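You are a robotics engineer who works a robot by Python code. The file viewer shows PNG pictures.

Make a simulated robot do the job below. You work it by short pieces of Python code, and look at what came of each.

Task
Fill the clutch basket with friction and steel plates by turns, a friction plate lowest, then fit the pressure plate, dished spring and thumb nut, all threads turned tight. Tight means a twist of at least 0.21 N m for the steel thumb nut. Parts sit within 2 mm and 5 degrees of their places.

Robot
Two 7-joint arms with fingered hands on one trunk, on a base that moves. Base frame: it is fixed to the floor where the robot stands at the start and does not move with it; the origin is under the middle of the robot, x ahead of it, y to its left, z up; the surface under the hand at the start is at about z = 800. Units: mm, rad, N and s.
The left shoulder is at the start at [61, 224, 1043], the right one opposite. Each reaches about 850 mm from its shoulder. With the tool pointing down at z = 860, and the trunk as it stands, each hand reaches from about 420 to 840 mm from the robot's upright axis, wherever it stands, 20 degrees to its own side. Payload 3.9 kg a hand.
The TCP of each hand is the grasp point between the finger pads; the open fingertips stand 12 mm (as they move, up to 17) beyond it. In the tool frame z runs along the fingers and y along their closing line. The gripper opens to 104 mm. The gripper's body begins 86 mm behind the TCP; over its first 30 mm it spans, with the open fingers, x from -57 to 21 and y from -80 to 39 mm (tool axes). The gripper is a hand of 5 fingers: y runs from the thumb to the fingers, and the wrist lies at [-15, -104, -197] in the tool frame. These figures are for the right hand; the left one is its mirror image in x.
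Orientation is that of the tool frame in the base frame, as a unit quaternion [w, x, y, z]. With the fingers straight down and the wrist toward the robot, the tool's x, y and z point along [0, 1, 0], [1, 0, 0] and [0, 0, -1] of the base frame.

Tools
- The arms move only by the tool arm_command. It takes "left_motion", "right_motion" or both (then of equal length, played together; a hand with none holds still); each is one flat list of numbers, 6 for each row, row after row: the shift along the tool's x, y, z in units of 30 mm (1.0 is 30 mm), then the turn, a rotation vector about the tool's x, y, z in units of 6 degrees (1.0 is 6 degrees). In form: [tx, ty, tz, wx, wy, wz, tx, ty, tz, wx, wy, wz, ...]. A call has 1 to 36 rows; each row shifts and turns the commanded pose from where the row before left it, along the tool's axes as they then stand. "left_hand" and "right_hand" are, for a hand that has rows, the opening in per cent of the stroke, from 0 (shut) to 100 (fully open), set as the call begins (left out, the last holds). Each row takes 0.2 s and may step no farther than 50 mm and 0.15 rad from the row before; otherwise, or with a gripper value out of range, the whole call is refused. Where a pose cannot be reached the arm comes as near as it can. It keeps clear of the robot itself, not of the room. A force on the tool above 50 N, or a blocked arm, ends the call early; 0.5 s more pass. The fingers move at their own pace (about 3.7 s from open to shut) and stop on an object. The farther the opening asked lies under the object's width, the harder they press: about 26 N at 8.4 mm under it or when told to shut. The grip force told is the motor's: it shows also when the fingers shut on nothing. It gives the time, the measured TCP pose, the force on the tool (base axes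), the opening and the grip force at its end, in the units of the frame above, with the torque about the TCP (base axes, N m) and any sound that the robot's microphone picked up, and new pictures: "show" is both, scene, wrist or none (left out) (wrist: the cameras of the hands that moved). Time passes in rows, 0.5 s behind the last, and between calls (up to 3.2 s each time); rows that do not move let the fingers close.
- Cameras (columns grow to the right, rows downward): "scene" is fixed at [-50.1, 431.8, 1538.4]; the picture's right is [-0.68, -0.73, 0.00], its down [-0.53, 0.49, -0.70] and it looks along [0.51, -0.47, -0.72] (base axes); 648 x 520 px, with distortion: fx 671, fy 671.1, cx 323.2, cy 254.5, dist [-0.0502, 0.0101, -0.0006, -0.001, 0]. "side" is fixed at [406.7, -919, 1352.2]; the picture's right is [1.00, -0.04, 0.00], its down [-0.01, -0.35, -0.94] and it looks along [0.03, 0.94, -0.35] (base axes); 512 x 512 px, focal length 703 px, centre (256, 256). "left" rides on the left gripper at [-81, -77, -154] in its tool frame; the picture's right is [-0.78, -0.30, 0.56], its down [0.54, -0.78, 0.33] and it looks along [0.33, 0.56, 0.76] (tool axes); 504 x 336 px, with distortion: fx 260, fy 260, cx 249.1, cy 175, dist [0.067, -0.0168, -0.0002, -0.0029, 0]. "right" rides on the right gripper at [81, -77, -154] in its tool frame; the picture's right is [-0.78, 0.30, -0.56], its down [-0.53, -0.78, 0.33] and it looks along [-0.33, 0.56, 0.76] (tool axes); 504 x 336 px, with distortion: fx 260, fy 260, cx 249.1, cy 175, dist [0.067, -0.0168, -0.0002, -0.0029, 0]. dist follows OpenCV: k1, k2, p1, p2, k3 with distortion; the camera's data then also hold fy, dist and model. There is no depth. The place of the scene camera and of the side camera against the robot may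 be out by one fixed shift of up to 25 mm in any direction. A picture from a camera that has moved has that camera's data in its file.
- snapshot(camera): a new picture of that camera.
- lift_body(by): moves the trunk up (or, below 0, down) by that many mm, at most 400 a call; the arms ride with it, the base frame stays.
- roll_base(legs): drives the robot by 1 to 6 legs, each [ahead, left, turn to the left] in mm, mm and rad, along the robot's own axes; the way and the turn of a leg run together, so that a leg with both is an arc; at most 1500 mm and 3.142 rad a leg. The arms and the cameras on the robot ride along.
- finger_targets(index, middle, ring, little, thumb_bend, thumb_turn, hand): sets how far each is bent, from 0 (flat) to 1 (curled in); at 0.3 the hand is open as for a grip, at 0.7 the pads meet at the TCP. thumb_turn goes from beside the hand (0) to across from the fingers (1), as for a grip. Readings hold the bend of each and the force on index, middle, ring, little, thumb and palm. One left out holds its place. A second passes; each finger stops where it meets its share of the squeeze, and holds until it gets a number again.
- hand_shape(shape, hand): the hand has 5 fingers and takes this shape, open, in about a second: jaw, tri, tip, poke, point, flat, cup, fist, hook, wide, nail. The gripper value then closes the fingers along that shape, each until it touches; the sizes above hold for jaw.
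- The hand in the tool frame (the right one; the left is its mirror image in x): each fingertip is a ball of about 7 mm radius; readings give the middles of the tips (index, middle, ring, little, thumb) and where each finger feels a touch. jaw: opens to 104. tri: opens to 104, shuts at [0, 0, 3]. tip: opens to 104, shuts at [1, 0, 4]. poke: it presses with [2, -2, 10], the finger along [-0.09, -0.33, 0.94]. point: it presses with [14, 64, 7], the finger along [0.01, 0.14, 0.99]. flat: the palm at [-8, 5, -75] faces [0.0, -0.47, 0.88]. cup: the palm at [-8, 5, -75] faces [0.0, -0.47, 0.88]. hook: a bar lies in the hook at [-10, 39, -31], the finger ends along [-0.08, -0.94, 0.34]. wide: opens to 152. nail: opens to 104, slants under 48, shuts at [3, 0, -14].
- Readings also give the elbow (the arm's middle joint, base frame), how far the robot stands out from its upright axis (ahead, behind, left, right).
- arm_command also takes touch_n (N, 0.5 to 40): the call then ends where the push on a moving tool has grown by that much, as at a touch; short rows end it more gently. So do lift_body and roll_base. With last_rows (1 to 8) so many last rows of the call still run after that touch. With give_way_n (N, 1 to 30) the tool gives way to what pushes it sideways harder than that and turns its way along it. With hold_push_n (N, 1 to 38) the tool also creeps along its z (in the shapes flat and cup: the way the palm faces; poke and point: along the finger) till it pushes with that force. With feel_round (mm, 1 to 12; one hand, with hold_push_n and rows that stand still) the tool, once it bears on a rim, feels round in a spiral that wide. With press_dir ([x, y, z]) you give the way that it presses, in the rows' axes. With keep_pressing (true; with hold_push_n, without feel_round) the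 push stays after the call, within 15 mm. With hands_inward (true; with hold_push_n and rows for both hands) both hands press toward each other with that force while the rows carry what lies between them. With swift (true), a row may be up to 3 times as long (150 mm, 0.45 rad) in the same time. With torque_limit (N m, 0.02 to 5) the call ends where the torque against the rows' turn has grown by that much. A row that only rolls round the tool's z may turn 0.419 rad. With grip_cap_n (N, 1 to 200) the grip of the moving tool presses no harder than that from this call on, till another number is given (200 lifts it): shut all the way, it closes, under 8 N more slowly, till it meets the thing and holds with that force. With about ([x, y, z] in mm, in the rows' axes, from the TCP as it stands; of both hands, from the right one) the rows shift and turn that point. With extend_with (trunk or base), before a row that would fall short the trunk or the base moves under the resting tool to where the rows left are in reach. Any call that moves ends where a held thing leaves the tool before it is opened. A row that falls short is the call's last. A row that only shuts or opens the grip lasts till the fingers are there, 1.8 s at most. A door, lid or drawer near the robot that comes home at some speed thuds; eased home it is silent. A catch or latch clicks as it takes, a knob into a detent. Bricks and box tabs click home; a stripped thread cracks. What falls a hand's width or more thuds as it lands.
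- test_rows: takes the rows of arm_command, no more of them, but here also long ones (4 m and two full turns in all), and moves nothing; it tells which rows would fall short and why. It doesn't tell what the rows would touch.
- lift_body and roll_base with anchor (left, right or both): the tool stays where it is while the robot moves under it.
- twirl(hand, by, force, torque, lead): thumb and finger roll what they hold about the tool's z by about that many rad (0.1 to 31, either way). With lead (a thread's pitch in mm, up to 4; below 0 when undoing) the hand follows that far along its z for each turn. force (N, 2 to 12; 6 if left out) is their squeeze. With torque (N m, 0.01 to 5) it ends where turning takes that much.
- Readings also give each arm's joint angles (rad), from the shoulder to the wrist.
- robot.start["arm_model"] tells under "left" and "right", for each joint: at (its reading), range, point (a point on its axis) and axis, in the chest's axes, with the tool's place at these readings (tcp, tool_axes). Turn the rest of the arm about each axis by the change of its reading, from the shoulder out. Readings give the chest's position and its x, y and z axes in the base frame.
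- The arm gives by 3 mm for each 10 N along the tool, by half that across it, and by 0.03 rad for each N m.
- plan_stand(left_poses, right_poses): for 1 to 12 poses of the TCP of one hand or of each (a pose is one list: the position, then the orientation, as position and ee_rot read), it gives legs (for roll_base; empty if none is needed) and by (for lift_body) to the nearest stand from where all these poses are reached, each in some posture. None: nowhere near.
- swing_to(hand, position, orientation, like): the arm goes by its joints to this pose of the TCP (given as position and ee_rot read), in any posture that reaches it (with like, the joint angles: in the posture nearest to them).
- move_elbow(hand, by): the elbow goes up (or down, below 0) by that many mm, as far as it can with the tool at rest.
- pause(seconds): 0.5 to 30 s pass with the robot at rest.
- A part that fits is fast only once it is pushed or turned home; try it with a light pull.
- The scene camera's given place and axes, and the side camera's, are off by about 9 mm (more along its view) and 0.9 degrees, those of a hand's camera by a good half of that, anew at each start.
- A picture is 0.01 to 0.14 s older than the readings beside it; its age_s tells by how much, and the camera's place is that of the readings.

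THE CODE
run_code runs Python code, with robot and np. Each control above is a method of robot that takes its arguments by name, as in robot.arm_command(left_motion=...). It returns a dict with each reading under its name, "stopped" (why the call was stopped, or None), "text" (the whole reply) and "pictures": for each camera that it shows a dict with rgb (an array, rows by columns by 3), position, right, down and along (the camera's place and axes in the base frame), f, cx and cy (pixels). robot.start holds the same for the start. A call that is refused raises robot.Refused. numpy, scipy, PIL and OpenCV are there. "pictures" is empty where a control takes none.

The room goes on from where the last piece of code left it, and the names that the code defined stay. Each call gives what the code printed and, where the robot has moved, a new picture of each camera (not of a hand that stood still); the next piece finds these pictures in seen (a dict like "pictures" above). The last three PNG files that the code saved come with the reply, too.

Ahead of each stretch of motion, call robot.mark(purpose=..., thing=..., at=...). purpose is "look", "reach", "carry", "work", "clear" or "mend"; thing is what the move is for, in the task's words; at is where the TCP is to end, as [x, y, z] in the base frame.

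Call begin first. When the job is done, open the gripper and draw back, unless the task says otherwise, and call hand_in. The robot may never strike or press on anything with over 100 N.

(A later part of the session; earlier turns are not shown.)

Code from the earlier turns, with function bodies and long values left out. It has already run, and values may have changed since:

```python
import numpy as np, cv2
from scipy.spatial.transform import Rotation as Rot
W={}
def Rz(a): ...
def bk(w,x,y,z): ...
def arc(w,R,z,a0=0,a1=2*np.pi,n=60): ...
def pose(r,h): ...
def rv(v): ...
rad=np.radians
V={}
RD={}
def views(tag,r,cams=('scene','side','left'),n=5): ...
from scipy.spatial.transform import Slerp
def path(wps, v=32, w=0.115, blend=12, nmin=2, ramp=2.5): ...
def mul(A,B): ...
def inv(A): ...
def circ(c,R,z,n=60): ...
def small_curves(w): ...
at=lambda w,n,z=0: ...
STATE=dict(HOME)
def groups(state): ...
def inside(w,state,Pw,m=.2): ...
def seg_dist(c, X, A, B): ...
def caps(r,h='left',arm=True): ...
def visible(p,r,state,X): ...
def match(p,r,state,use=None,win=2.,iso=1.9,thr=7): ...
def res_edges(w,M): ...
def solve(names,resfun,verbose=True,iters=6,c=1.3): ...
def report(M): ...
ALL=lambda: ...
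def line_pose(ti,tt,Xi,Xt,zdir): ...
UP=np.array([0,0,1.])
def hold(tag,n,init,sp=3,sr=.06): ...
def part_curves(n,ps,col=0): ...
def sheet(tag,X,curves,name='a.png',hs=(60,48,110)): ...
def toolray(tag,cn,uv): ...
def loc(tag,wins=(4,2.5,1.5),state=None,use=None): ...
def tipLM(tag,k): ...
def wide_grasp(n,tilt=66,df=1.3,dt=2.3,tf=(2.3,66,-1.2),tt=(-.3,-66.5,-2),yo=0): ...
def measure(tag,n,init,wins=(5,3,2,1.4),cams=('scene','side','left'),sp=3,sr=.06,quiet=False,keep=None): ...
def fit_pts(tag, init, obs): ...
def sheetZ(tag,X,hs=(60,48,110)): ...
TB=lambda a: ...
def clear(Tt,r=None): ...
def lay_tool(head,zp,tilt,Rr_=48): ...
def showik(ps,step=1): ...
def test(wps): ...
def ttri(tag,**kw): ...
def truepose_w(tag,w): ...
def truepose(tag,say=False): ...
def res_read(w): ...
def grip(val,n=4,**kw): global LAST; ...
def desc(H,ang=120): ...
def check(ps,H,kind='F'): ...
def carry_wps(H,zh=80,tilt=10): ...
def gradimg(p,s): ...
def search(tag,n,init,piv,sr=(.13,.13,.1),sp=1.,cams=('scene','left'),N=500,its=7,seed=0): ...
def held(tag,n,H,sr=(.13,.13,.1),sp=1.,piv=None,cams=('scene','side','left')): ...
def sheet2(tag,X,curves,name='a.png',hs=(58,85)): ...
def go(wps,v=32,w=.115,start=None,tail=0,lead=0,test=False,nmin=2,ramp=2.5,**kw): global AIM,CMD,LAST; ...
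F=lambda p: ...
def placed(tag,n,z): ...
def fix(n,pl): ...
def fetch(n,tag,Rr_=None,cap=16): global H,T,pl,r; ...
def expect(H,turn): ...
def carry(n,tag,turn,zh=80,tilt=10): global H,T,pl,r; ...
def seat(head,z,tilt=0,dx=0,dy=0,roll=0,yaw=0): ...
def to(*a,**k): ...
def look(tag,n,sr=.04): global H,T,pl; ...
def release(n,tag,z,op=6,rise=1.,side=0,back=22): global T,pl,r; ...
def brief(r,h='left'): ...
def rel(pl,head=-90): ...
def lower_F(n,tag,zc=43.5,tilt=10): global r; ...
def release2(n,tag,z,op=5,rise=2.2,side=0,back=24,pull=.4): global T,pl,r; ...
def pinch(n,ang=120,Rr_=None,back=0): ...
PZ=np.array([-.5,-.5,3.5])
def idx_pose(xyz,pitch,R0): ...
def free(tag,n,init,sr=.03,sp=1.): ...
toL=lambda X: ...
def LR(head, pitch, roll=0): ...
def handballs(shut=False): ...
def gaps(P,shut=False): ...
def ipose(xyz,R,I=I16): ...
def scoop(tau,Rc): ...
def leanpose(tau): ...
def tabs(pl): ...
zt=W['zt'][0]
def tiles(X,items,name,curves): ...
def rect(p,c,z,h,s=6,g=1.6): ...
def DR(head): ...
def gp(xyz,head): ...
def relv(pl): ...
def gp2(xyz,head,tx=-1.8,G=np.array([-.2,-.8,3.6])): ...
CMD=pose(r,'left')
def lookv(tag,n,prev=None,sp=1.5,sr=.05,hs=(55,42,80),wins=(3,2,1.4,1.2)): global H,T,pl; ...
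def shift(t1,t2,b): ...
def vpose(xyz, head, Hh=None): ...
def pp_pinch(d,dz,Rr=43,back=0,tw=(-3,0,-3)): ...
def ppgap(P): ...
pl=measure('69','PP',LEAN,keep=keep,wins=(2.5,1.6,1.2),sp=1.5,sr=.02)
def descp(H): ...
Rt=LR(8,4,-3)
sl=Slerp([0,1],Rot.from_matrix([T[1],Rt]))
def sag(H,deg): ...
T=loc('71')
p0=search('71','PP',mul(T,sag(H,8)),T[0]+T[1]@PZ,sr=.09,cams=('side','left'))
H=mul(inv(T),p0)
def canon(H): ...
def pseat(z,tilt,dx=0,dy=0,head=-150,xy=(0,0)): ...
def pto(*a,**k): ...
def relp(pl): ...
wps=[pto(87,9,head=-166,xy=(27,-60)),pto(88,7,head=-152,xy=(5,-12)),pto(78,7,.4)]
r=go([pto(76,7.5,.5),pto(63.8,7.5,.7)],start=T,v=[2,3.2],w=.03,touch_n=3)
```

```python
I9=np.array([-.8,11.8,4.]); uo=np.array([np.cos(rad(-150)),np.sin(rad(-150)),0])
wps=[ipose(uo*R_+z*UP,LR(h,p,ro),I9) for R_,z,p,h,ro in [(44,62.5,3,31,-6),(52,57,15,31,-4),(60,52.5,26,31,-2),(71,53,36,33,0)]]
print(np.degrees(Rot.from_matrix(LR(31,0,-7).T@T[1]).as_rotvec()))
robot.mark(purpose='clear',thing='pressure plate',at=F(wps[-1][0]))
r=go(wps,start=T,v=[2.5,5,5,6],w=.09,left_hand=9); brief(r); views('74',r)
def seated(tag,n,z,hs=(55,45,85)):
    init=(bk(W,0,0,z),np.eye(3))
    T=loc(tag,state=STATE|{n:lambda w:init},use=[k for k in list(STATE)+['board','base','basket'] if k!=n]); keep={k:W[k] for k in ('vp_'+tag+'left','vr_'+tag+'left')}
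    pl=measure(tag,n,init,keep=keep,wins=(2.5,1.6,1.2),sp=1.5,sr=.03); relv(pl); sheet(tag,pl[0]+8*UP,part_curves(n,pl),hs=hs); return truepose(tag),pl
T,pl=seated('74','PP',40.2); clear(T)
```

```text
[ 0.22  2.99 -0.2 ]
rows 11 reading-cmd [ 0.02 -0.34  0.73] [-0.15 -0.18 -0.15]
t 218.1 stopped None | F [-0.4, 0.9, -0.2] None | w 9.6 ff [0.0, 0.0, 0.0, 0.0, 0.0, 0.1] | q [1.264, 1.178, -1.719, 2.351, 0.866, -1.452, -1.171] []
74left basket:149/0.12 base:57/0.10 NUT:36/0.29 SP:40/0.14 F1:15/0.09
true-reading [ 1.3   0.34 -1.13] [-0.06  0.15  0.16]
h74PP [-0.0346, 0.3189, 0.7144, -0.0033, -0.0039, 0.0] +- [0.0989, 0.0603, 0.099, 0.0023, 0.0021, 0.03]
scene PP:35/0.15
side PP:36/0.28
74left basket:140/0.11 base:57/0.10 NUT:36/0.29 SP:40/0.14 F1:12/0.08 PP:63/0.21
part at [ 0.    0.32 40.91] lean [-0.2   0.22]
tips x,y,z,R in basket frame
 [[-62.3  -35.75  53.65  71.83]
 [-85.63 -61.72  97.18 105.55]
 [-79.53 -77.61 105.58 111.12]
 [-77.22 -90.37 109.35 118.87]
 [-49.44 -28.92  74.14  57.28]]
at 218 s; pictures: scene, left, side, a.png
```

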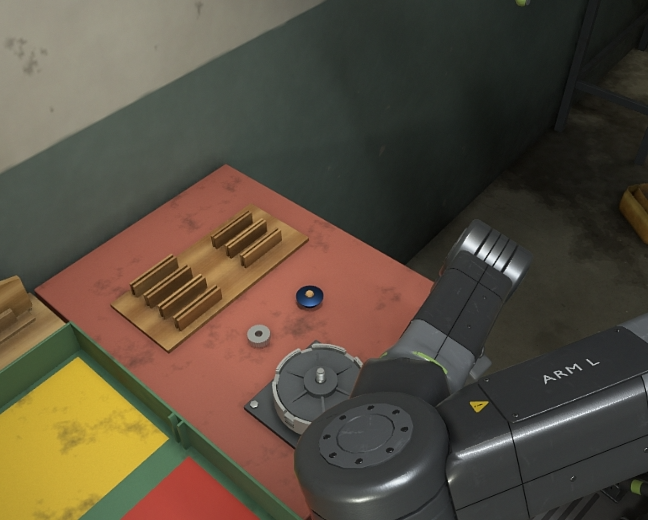

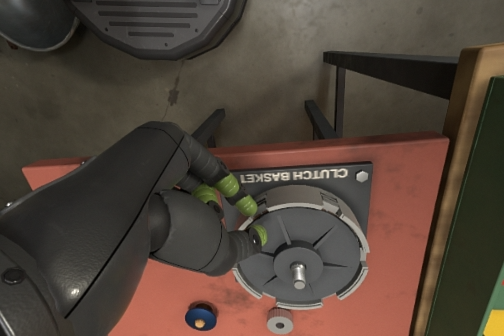

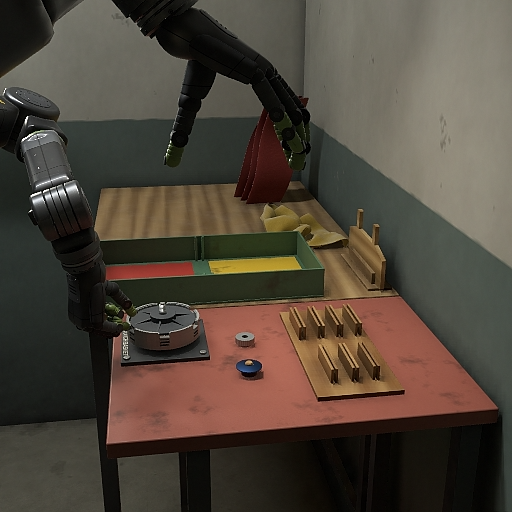

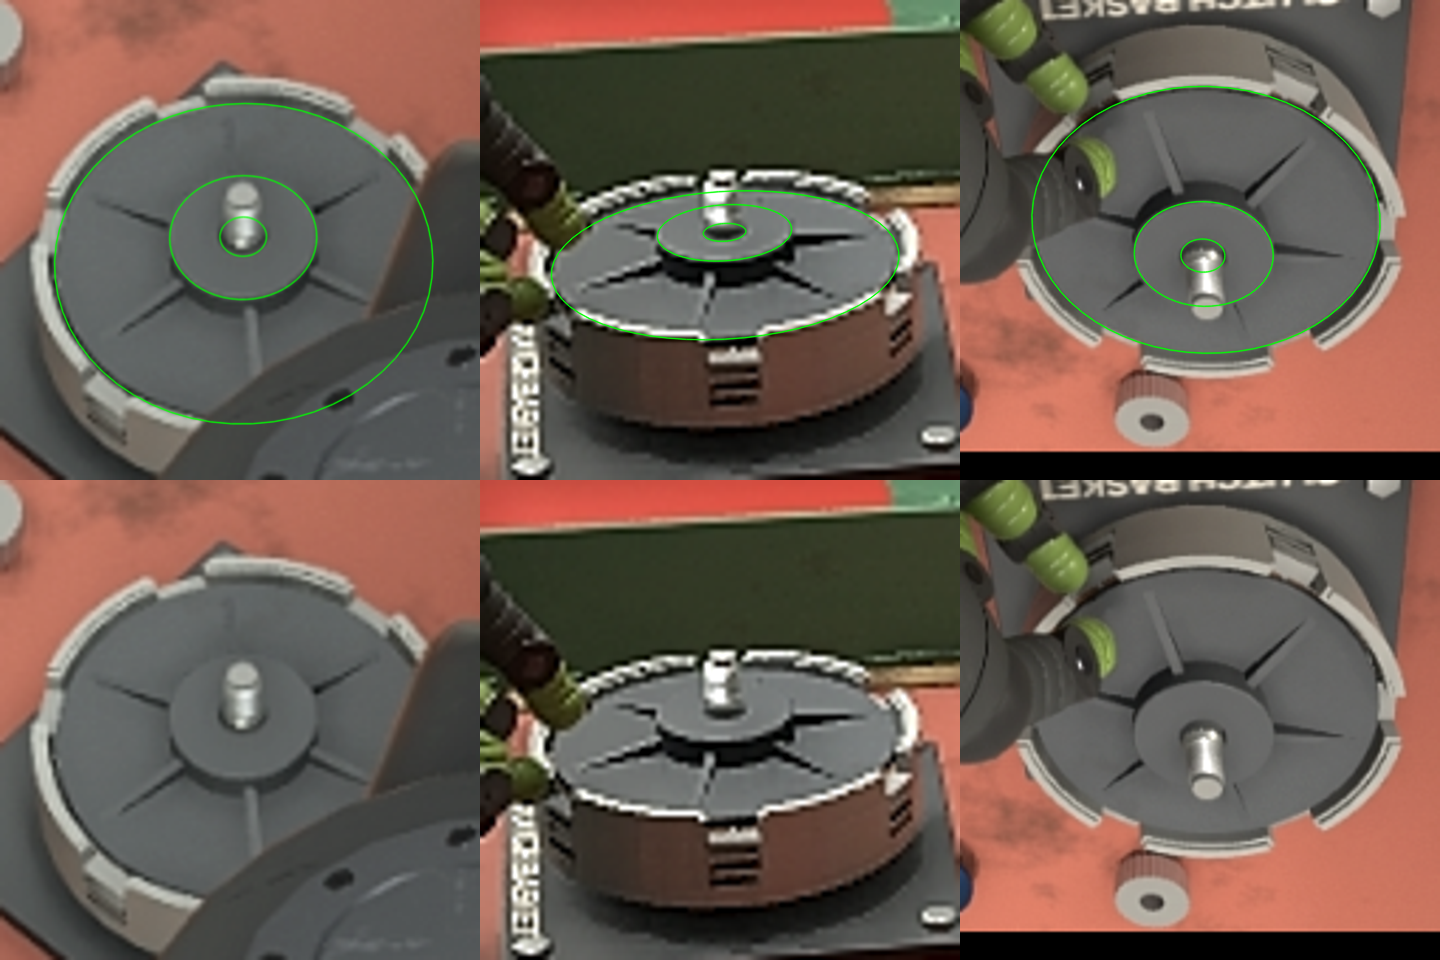

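```python
fix('PP',(bk(W,0,.3,40.9),np.eye(3))); STATE.pop('S3',None)
print(STATE['SP'](W),STATE['NUT'](W))
M=[]
for t in ('69','70','74'):
    for c in ('scene','side','left'): M+=match(V[t][c],RD[t],{k:STATE[k] for k in('SP','NUT')},use=['SP','NUT'],win=2)
for t in ('61','64','50'): M+=match(V[t]['left'],RD[t],{k:STATE[k] for k in('SP',)},use=['SP'],win=2)
report(M)
solve(['nut','nutd','peg','spd'],lambda w:res_edges(w,M),verbose=['nut','nutd','peg','spd'],iters=3); report(M)
sc_=small_curves(W)+[(circ(W['peg'],12,zt),1),(circ(W['peg'],6.5,zt+16.5),2)]
tiles(np.r_[W['peg'][:2],zt+12],[(V['74']['scene'],20,1.8),(V['74']['side'],18,2.2),(V['69']['left'],26,1.8),(V['74']['left'],24,1.8)],'a.png',sc_)
tiles(np.r_[W['nut'][:2],zt+8],[(V['74']['scene'],18,1.4),(V['74']['side'],16,1.7),(V['69']['left'],24,1.3),(V['74']['left'],20,1.3)],'b.png',sc_)
tiles(bk(W,0,0,60),[(V['74']['scene'],18,1.4),(V['69']['left'],30,1.3),(V['60']['left'],30,1.3),(V['74']['left'],30,1.3)],'c.png',[(arc(W,6,z),i) for i,z in enumerate((53.7,57))]+[(arc(W,5,72.8),2)])
```

```text
(array([437.2 ,  34.52, 812.42]), array([[1., 0., 0.],
       [0., 1., 0.],
       [0., 0., 1.]])) (array([432.61, 132.67, 799.43]), array([[1., 0., 0.],
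       [0., 1., 0.],
       [0., 0., 1.]]))
scene SP:40/0.10 NUT:42/0.41 SP:40/0.10 NUT:42/0.41 SP:40/0.10 NUT:42/0.41
side SP:40/0.10 NUT:41/0.21 SP:40/0.10 NUT:41/0.21 SP:40/0.11 NUT:41/0.21
69left SP:40/0.13 NUT:42/0.48
70left SP:40/0.13 NUT:42/0.45
74left SP:40/0.14 NUT:36/0.29
61left SP:31/0.10
64left SP:30/0.08
50left SP:24/0.12
nut [433.1137, 131.9022, 13.1781] +- [0.0537, 0.0374, 0.0461]
nutd [15.6855, 5.0295] +- [0.0327, 0.0488]
peg [437.3145, 34.5369, 20.0] +- [0.049, 0.0313, 10.0]
spd [19.9419, 12.8952, 6.5, 15.0] +- [0.0226, 0.0425, 1.0, 3.0]
scene SP:40/0.09 NUT:42/0.07 SP:40/0.09 NUT:42/0.07 SP:40/0.10 NUT:42/0.07
side SP:40/0.09 NUT:41/0.09 SP:40/0.10 NUT:41/0.10 SP:40/0.10 NUT:41/0.10
69left SP:40/0.12 NUT:42/0.07
70left SP:40/0.10 NUT:42/0.10
74left SP:40/0.10 NUT:36/0.12
61left SP:31/0.10
64left SP:30/0.08
50left SP:24/0.10
at 218 s; pictures: a.png, b.png, c.png
```

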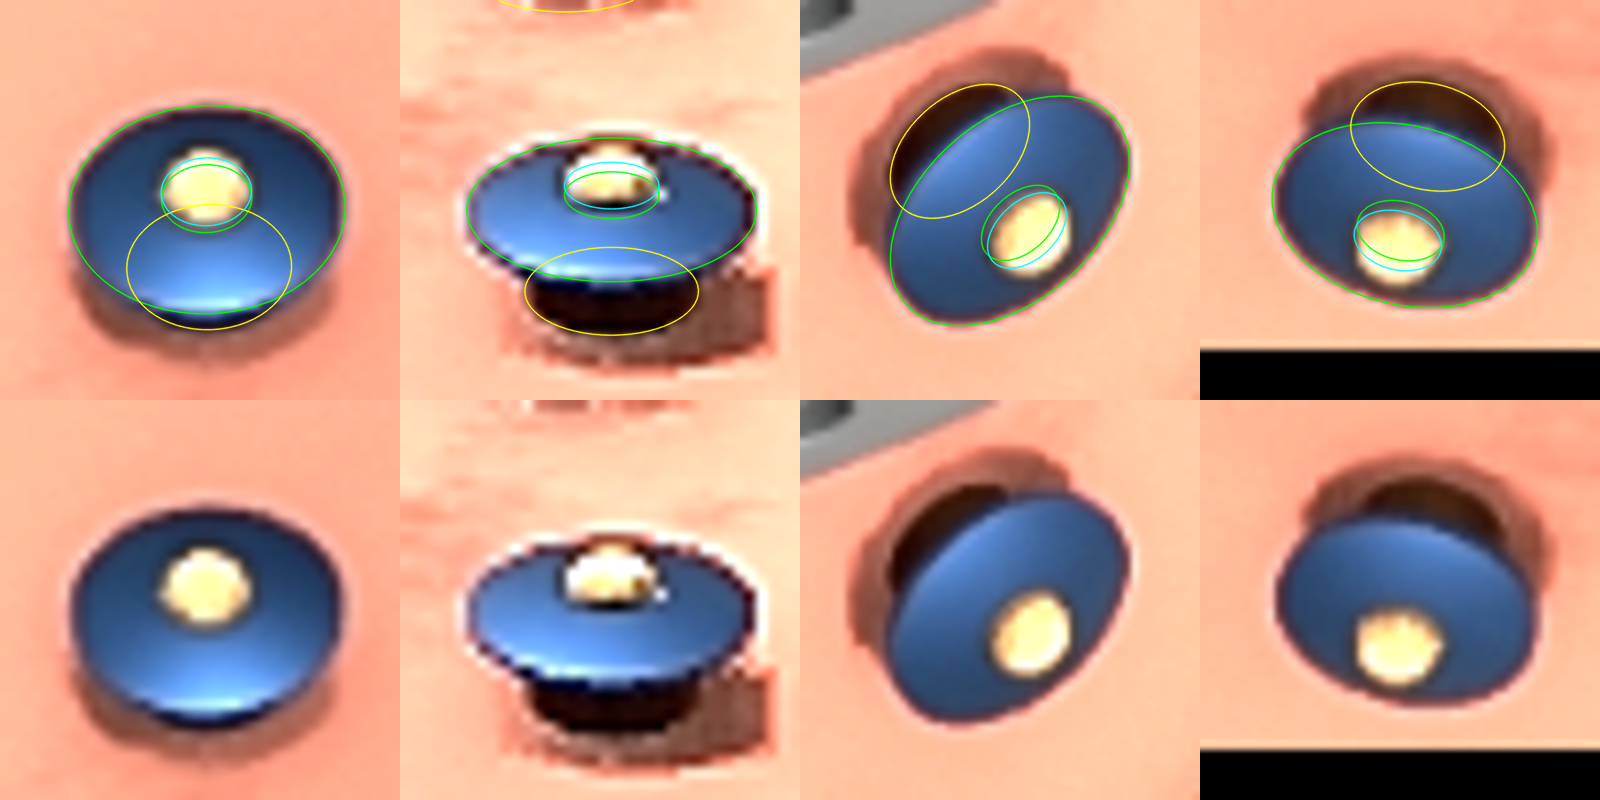

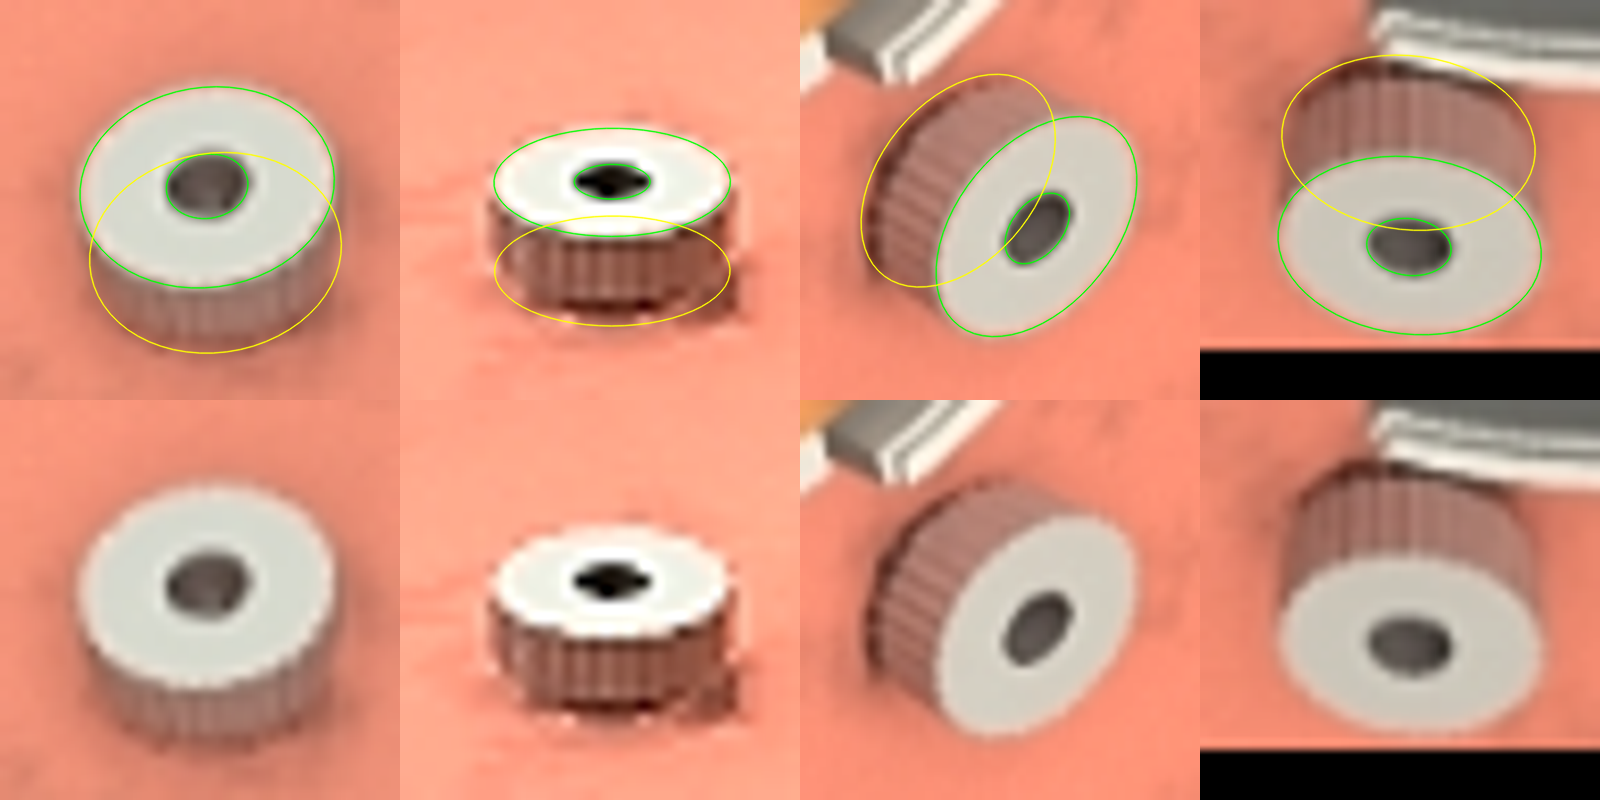

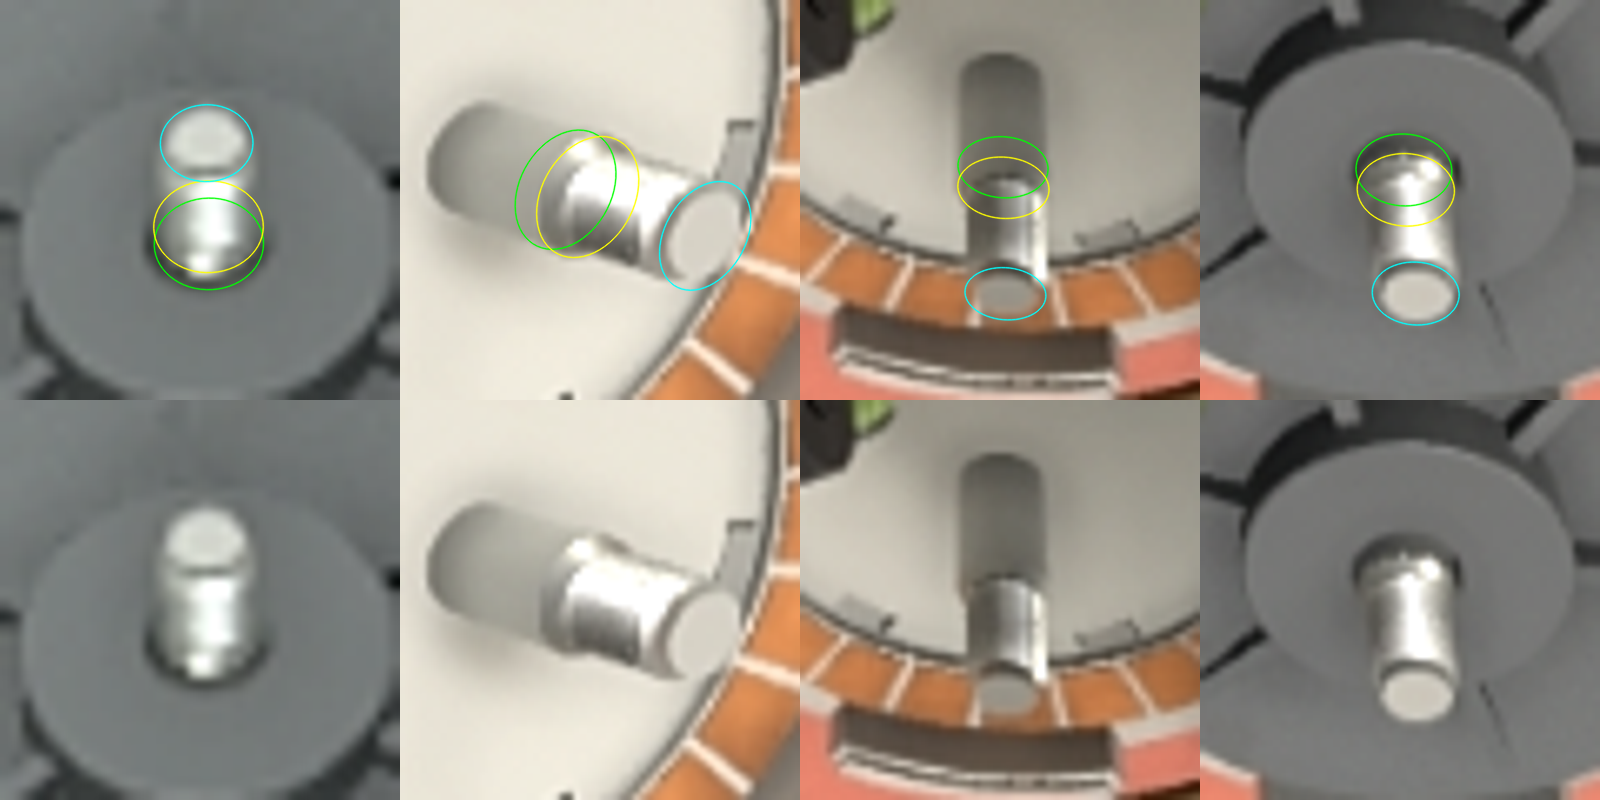

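```python
sp=toL(np.r_[W['peg'][:2],zt])[:2]; nt=toL(np.r_[W['nut'][:2],zt])[:2]; print(sp,nt)
G=np.array([0,0,3.3])
via1=(bk(W,-48,-62,92),LR(62,58)); via2=(bk(W,50,-108,85),LR(125,82)); via3=(bk(W,sp[0]-6,sp[1],46),DR(-16))
wps=[via1,via2,via3,gp((*sp,24),-10)]
test(wps); ps=path([T]+wps,v=[16,26,26,9],w=.135); print(len(ps)); showik(ps[::4]+ps[-1:])
robot.mark(purpose='reach',thing='dished spring',at=F(gp((*sp,10),-10)[0]))
r=LAST=robot.hand_shape(shape='tri',hand='left'); brief(r); print(r['left_fingertips'], pose(r,'left')[0]-CMD[0])
if not r['stopped']:
    r=go(wps,start=T,v=[16,26,26,9],w=.135,left_hand=48,grip_cap_n=4); brief(r); views('75',r)
    T=loc('75'); ft=np.array(r['left_fingertips']); print(ft,'\n', toL(ft@T[1].T+T[0])-[*sp,0], np.degrees(Rot.from_matrix(DR(-10).T@T[1]).as_rotvec()))
    sheet('75',bk(W,*sp,18),small_curves(W),hs=(40,36,62))
```

```text
[ 124.94 -119.82] [132.67 -22.67]
every row is in reach
left fingertips at the last pose, as now bent (base frame): [[450.0, 33.0, 823.0], [434.0, 43.0, 877.0], [431.0, 60.0, 884.0], [432.0, 71.0, 890.0], [425.0, 35.0, 824.0]]
25
0.0 [ 1.22  1.18 -1.67  2.32  0.88 -1.44 -1.21] elbow [  51.  287. 1142.] wrist [ 179.   23. 1066.] tcp [246.  97. 865.]
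0.0 [ 1.32  1.14 -1.61  2.17  1.24 -1.41 -1.09] elbow [  67.  281. 1154.] wrist [ 232.   33. 1097.] tcp [253.  82. 880.]
0.0 [ 1.33  1.12 -1.52  1.97  1.51 -1.31 -0.88] elbow [  74.  278. 1155.] wrist [ 287.   65. 1114.] tcp [280.  64. 890.]
0.0 [ 1.25  1.11 -1.42  1.83  1.53 -1.12 -0.55] elbow [  75.  276. 1144.] wrist [ 313.   92. 1106.] tcp [326.  49. 887.]
0.0 [ 1.16  1.09 -1.35  1.77  1.38 -0.92 -0.07] elbow [  75.  272. 1128.] wrist [ 322.  100. 1087.] tcp [373.  37. 878.]
0.0 [ 1.01  0.98 -1.25  1.73  0.88 -0.91  0.63] elbow [  89.  252. 1091.] wrist [ 328.   71. 1048.] tcp [424.  34. 849.]
0.0 [ 0.95  0.91 -1.22  1.68  0.71 -0.96  0.85] elbow [  97.  238. 1071.] wrist [ 334.   55. 1024.] tcp [437.  35. 827.]
0.0 [ 0.95  0.91 -1.22  1.68  0.71 -0.96  0.85] elbow [  97.  238. 1070.] wrist [ 334.   55. 1024.] tcp [437.  35. 827.]
t 219.0 stopped None | F [0.2, -0.6, 0.1] None | w 97.5 ff [0.1, 0.0, 0.0, 0.1, 0.0, 0.0] | q [1.264, 1.178, -1.719, 2.351, 0.864, -1.452, -1.169] []
[[-8.1, 57.7, 2.0], [8.4, 54.1, 5.4], [24.7, -7.3, -55.7], [36.7, -8.0, -62.1], [-0.2, -58.8, 1.8]] [ 0.02 -0.24  0.63]
rows 24 reading-cmd [ 0.94 -0.41 -0.31] [-0.13  0.07  0.09]
t 224.2 stopped None | F [-0.7, -0.5, -0.1] None | w 50.5 ff [0.1, 0.1, 0.0, 0.0, 0.0, 0.0] | q [1.063, 0.939, -1.377, 1.723, 0.7, -0.942, 0.951] []
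75left board:43/0.09 NUT:21/0.07 SP:28/0.18
true-reading [0.82 1.12 0.11] [-0.13 -0.12 -0.38]
[[ -9.1  31.4   4.7]
 [  8.4  31.3   4.1]
 [ 24.8  -6.9 -54.8]
 [ 36.7  -8.  -62.1]
 [  0.2 -34.3   3. ]] 
 [[ 29.76 -13.85  22.51]
 [ 32.8    3.39  23.09]
 [ -1.88  26.41  81.95]
 [ -0.84  38.32  89.24]
 [-33.21   7.06  24.15]] [-0.04 -0.04  0.31]
at 224 s; pictures: scene, left, side, a.png
```

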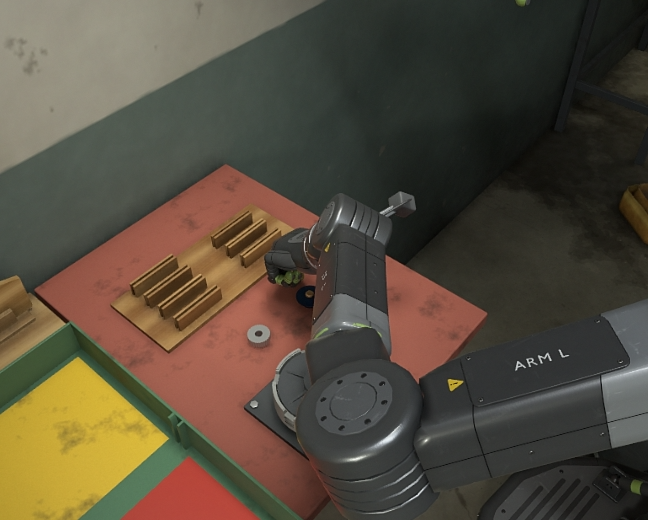

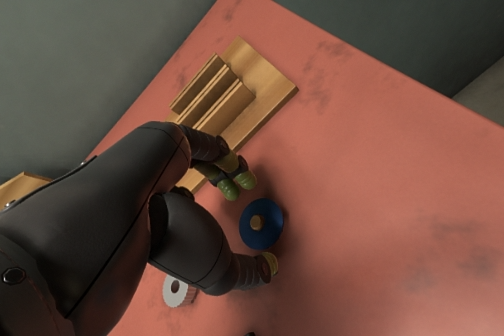

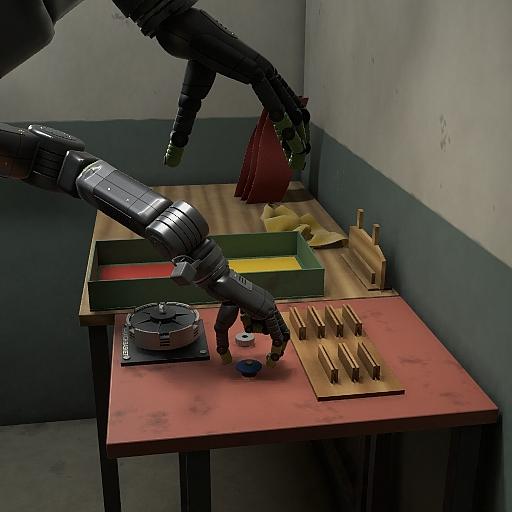

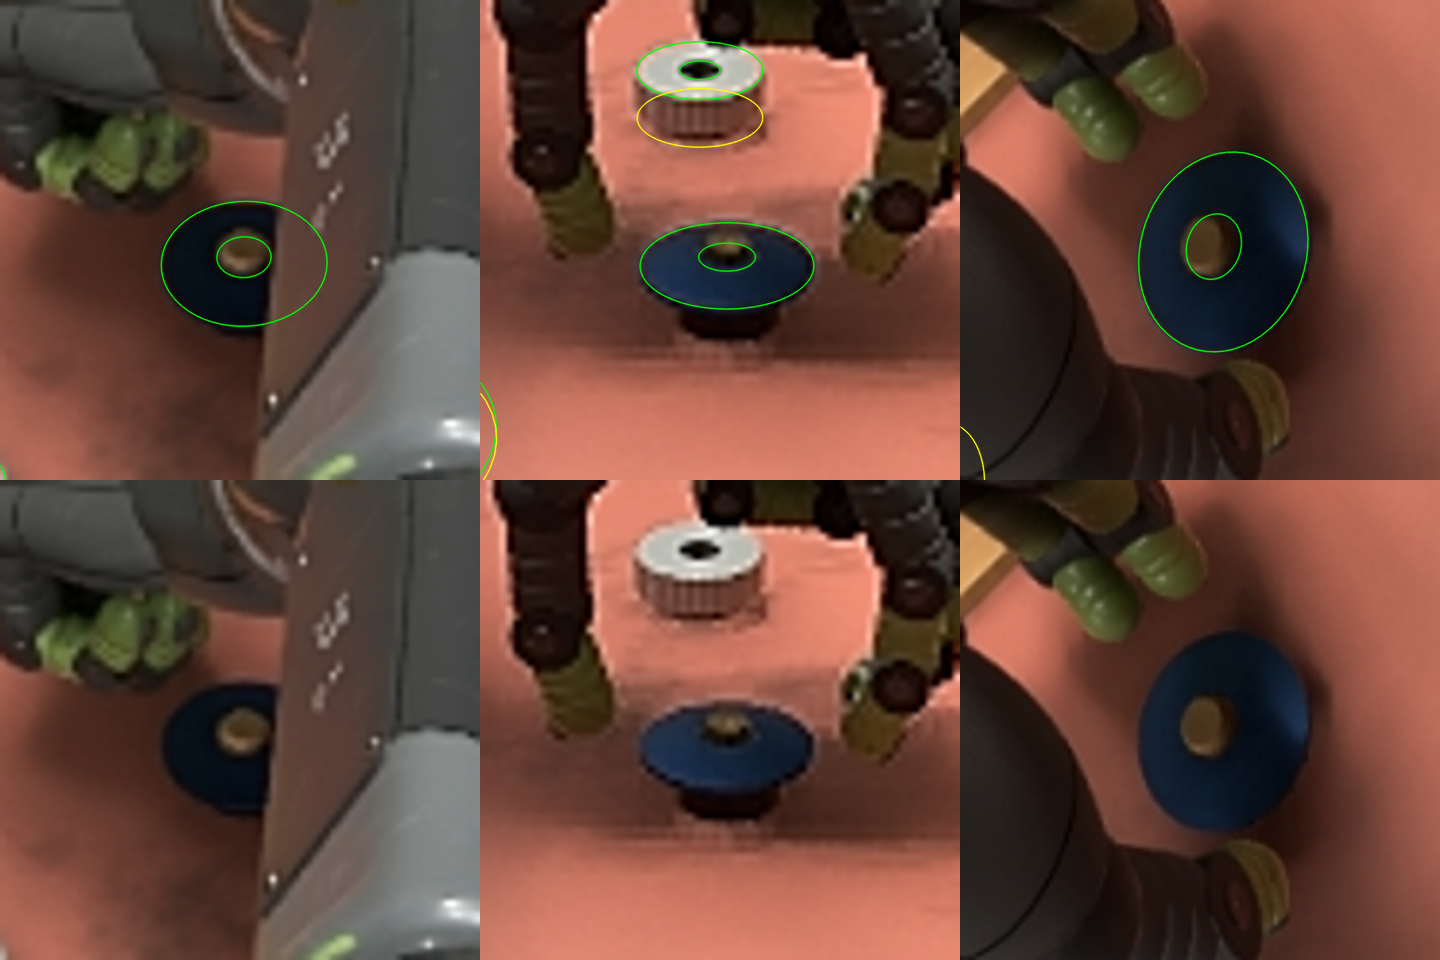

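```python
G=np.array([-.6,-.3,0])
r=go([gp((*sp,22),-10),gp((*sp,13.0),-10)],start=T,v=[4,3.5],left_hand=42); brief(r); views('76',r)
T=loc('76'); ft=np.array(r['left_fingertips'])[[0,1,4]]; print(ft,'\n', toL(ft@T[1].T+T[0])-[*sp,0], 'spring in tool',T[1].T@(STATE['SP'](W)[0]-T[0]),r.get('left_touch'))
sheet('76',bk(W,*sp,14),small_curves(W),hs=(40,30,55))
```

```text
rows 7 reading-cmd [ 1.43  0.83 -0.23] [-0.26 -0.05  0.27]
t 226.0 stopped None | F [-0.3, -0.6, 0.0] None | w 43.5 ff [0.0, 0.1, 0.1, 0.0, 0.0, 0.0] | q [1.037, 0.927, -1.379, 1.7, 0.672, -0.922, 0.967] []
76left board:44/0.08 NUT:21/0.10 SP:24/0.25
true-reading [0.45 0.44 0.29] [-0.06 -0.05 -0.18]
[[ -8.7  28.8   4. ]
 [  9.   29.    4. ]
 [ -0.4 -30.2   2.6]] 
 [[ 27.52 -12.26   9.3 ]
 [ 30.68   5.16   9.28]
 [-29.26   5.79  10.63]] spring in tool [-1.22 -0.38  0.36] None
at 226 s; pictures: scene, left, side, a.png
```

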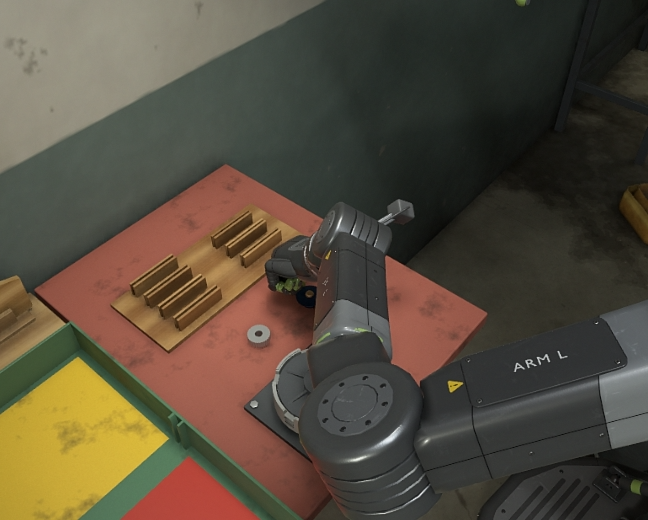

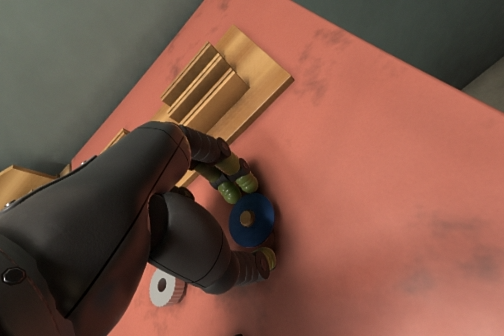

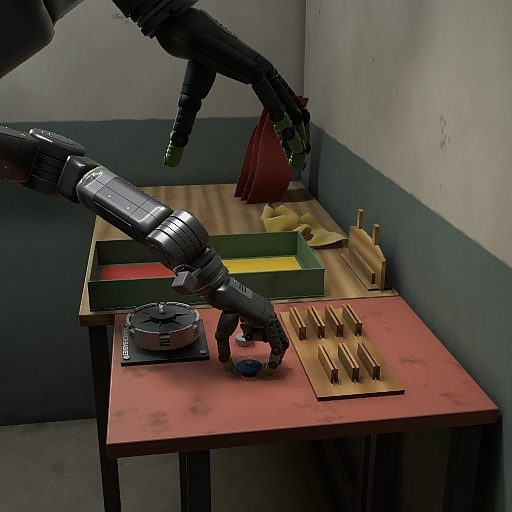

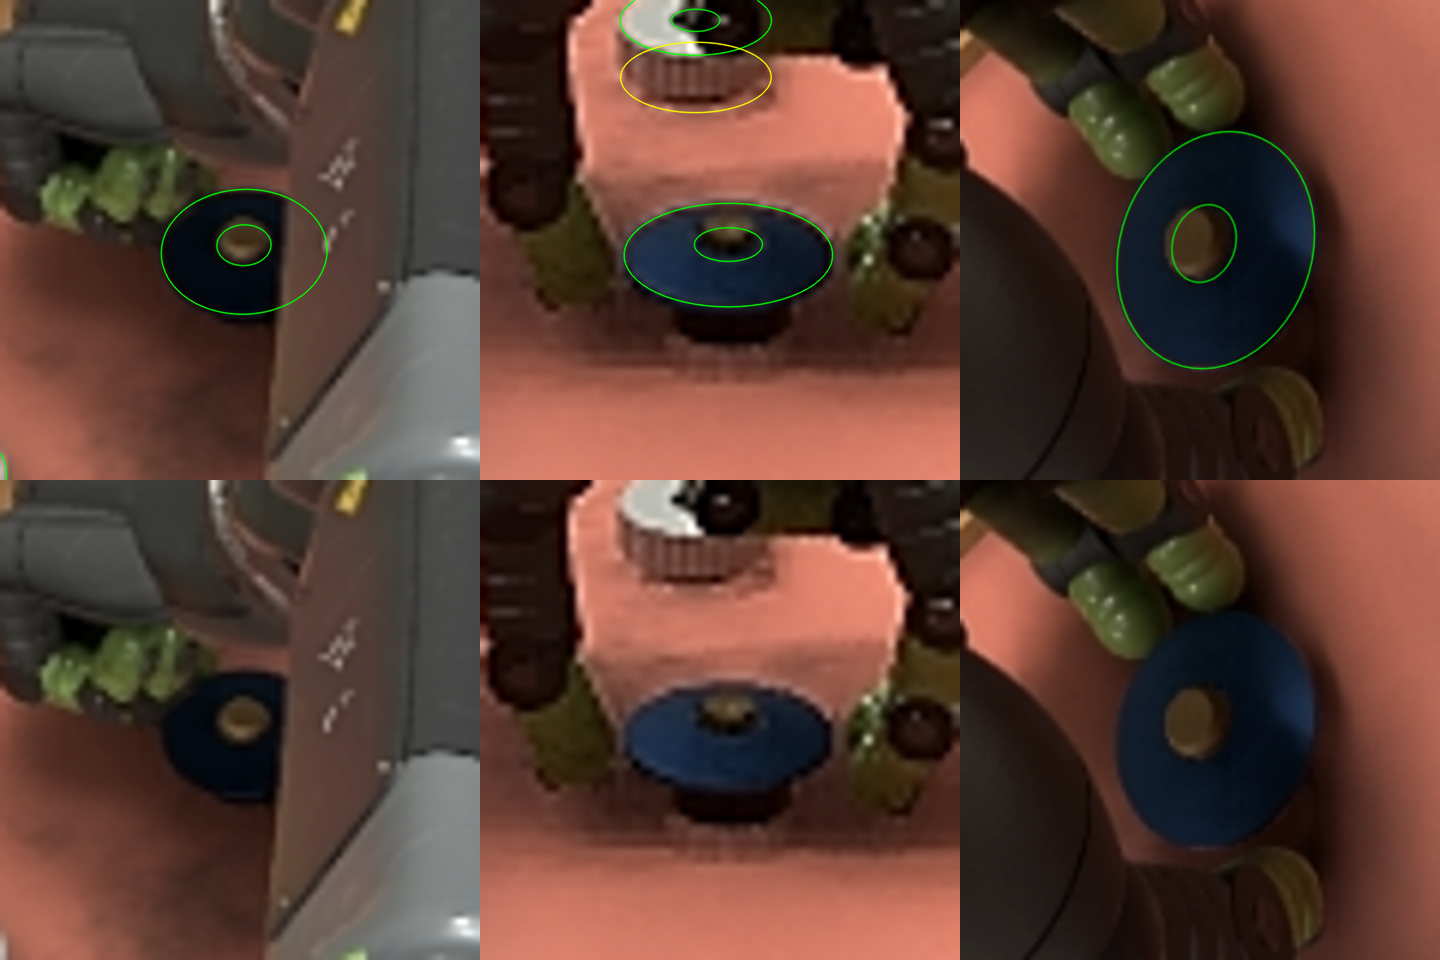

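```python
r=grip(28,2,grip_cap_n=4); brief(r); views('77',r); print(r['left_fingertips'],r.get('left_touch'),r['left_finger_force'])
def descv(H,r_=None):
    r_=r_ or LAST; ax=-H[1][:,2]
    print('origin in tool',H[0],'axis lean (deg x,y)',np.degrees(ax[:2]))
    k=[0,1,4] if r_['left_shape']=='tri' else [0,4]
    Q=(np.array(r_['left_fingertips'])[k]-H[0]); h=Q@H[1][:,2]; rad_=Q-np.outer(h,H[1][:,2]); print('tips: height',h,'radial vec',rad_[:,:2].round(1).tolist(),'R',np.linalg.norm(rad_,axis=1))
H=mul(inv(T),STATE.pop('SP')(W))
e=lookv('77','SP',hs=(40,30,55),sr=.1)
```

```text
t 227.3 stopped None | F [-2.9, 1.2, -0.9] [-0.98, 0.39, -0.19] | w 30.8 ff [0.6, 0.1, 0.0, 0.0, 3.7, 0.1] | q [1.037, 0.925, -1.379, 1.7, 0.672, -0.923, 0.967] []
[[-8.8, 19.9, 3.1], [9.6, 20.2, 3.6], [25.5, -6.8, -61.4], [35.9, -8.0, -66.6], [0.2, -22.3, 3.0]] [[-7.4, 17.7, -3.7], None, None, None, [-1.3, -18.1, 1.0]] 3.6
77left board:43/0.08 NUT:23/0.07
true-reading [0.54 0.32 0.01] [-0.02 -0.03 -0.1 ]
h77SP [1.1021, 0.5444, 2.3837, -0.0701, -0.1064, 0.0001] +- [0.2235, 0.1644, 0.1541, 0.0087, 0.0144, 0.0998]
scene SP:8/0.16
side SP:20/0.06
77left board:44/0.08 NUT:23/0.07 SP:12/0.30
true-reading [ 0.47  0.67 -0.13] [-0.11 -0.15 -0.21]
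origin in tool [-0.99  0.78 -2.16] axis lean (deg x,y) [-3.58  6.08]
tips: height [-7.74 -7.12 -2.6 ] radial vec [[-7.3, 18.3], [11.0, 18.7], [1.3, -23.4]] R [19.86 21.72 23.54]
part at [ 125.66 -119.68   14.7 ] lean [-5.37  4.65]
at 227 s; pictures: scene, left, side, a.png
```

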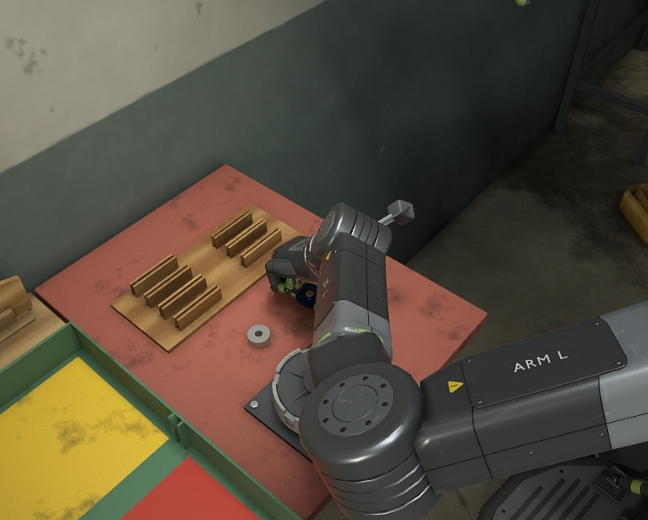

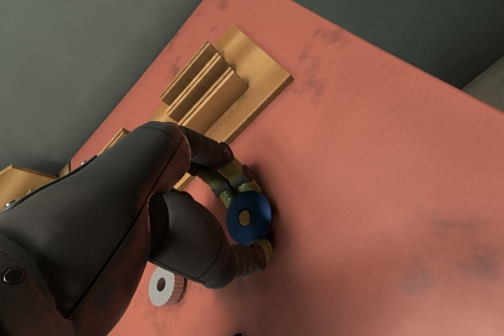

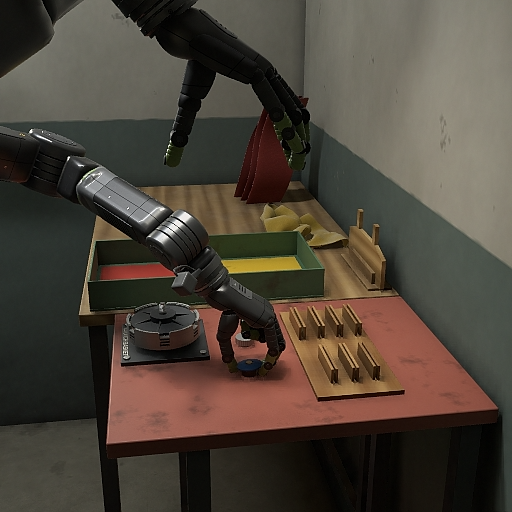

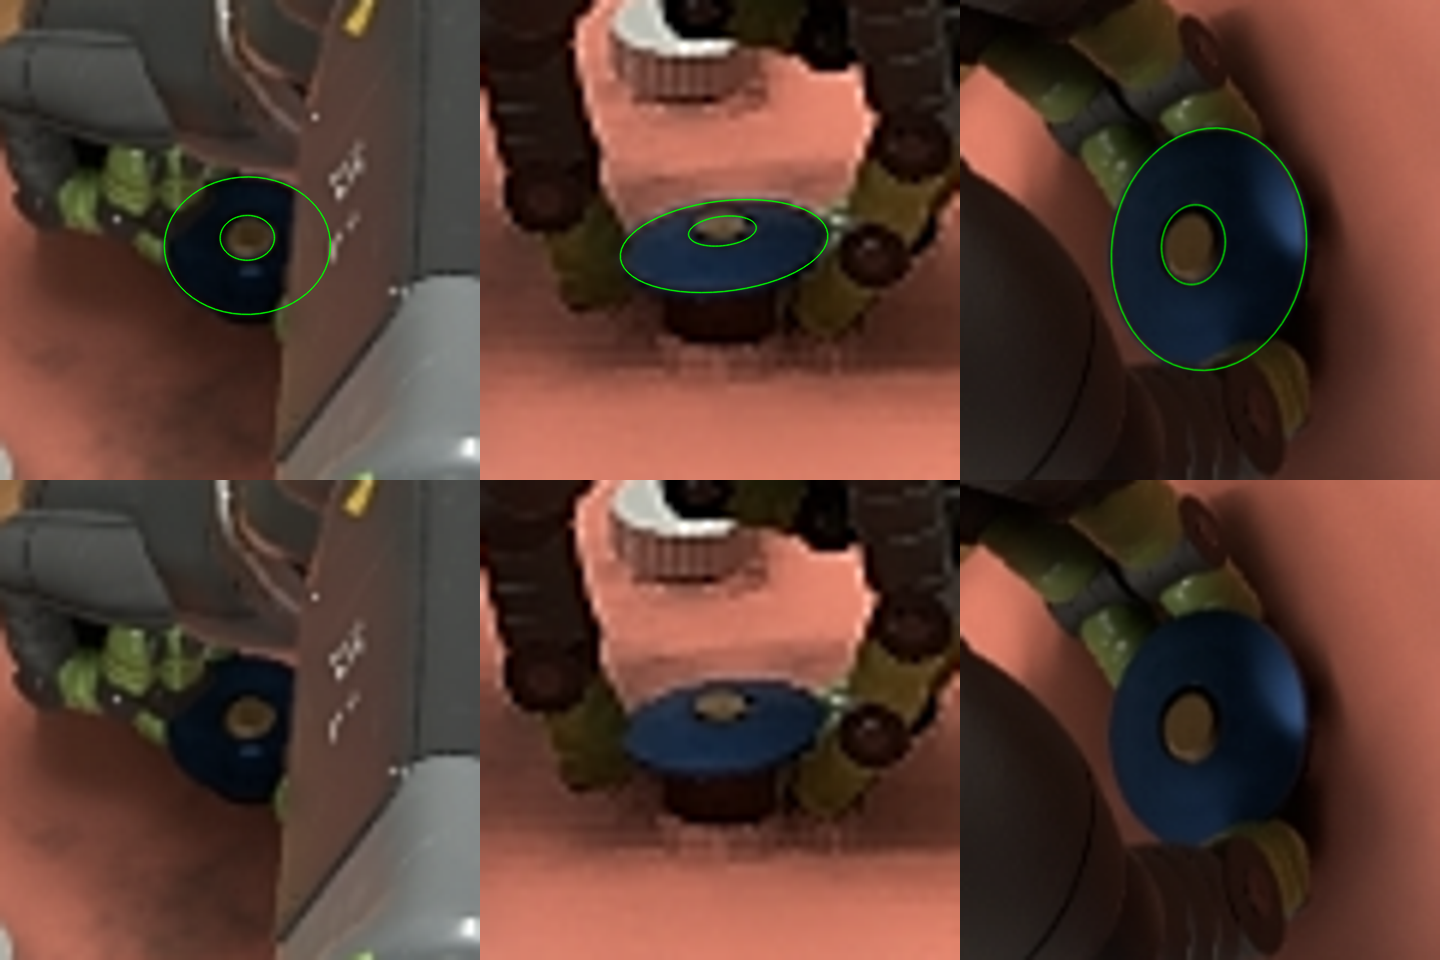

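```python
STATE['SP']=lambda w:at(w,'peg',w['spd'][1])
g=gp2((*sp,13.1),-10,tx=-2.8,G=np.array([-.4,-.6,0]))
robot.mark(purpose='mend',thing='dished spring',at=F(g[0]))
r=go([g],start=T,v=2,w=.04,lead=1,left_hand=39); brief(r); views('78',r)
T=loc('78'); ft=np.array(r['left_fingertips'])[[0,1,4]]; print(ft,'\n', toL(ft@T[1].T+T[0])-[*sp,0], 'spring in tool',T[1].T@(STATE['SP'](W)[0]-T[0]),r.get('left_touch'))
sheet('78',bk(W,*sp,14),small_curves(W),hs=(40,30,55))
```

```text
rows 4 reading-cmd [ 1.37 -0.2   1.58] [-0.28  0.01 -0.12]
t 229.4 stopped None | F [-0.8, -0.5, 0.9] None | w 39.3 ff [0.0, 0.0, 0.1, 0.0, 1.1, 0.0] | q [1.014, 0.937, -1.37, 1.724, 0.599, -0.894, 1.005] []
78left board:43/0.06 NUT:25/0.10 SP:19/0.51
true-reading [ 0.74  1.34 -1.23] [ 0.16 -0.09 -0.21]
[[-10.5  26.6   3.9]
 [  9.3  26.8   2.8]
 [  0.7 -27.6   3.1]] 
 [[ 25.77 -15.1   11.52]
 [ 29.49   4.34  12.71]
 [-25.49   5.69   9.68]] spring in tool [-0.29 -1.37  1.18] [None, None, None, None, [-3.7, -31.9, 11.7]]
at 229 s; pictures: scene, left, side, a.png
```

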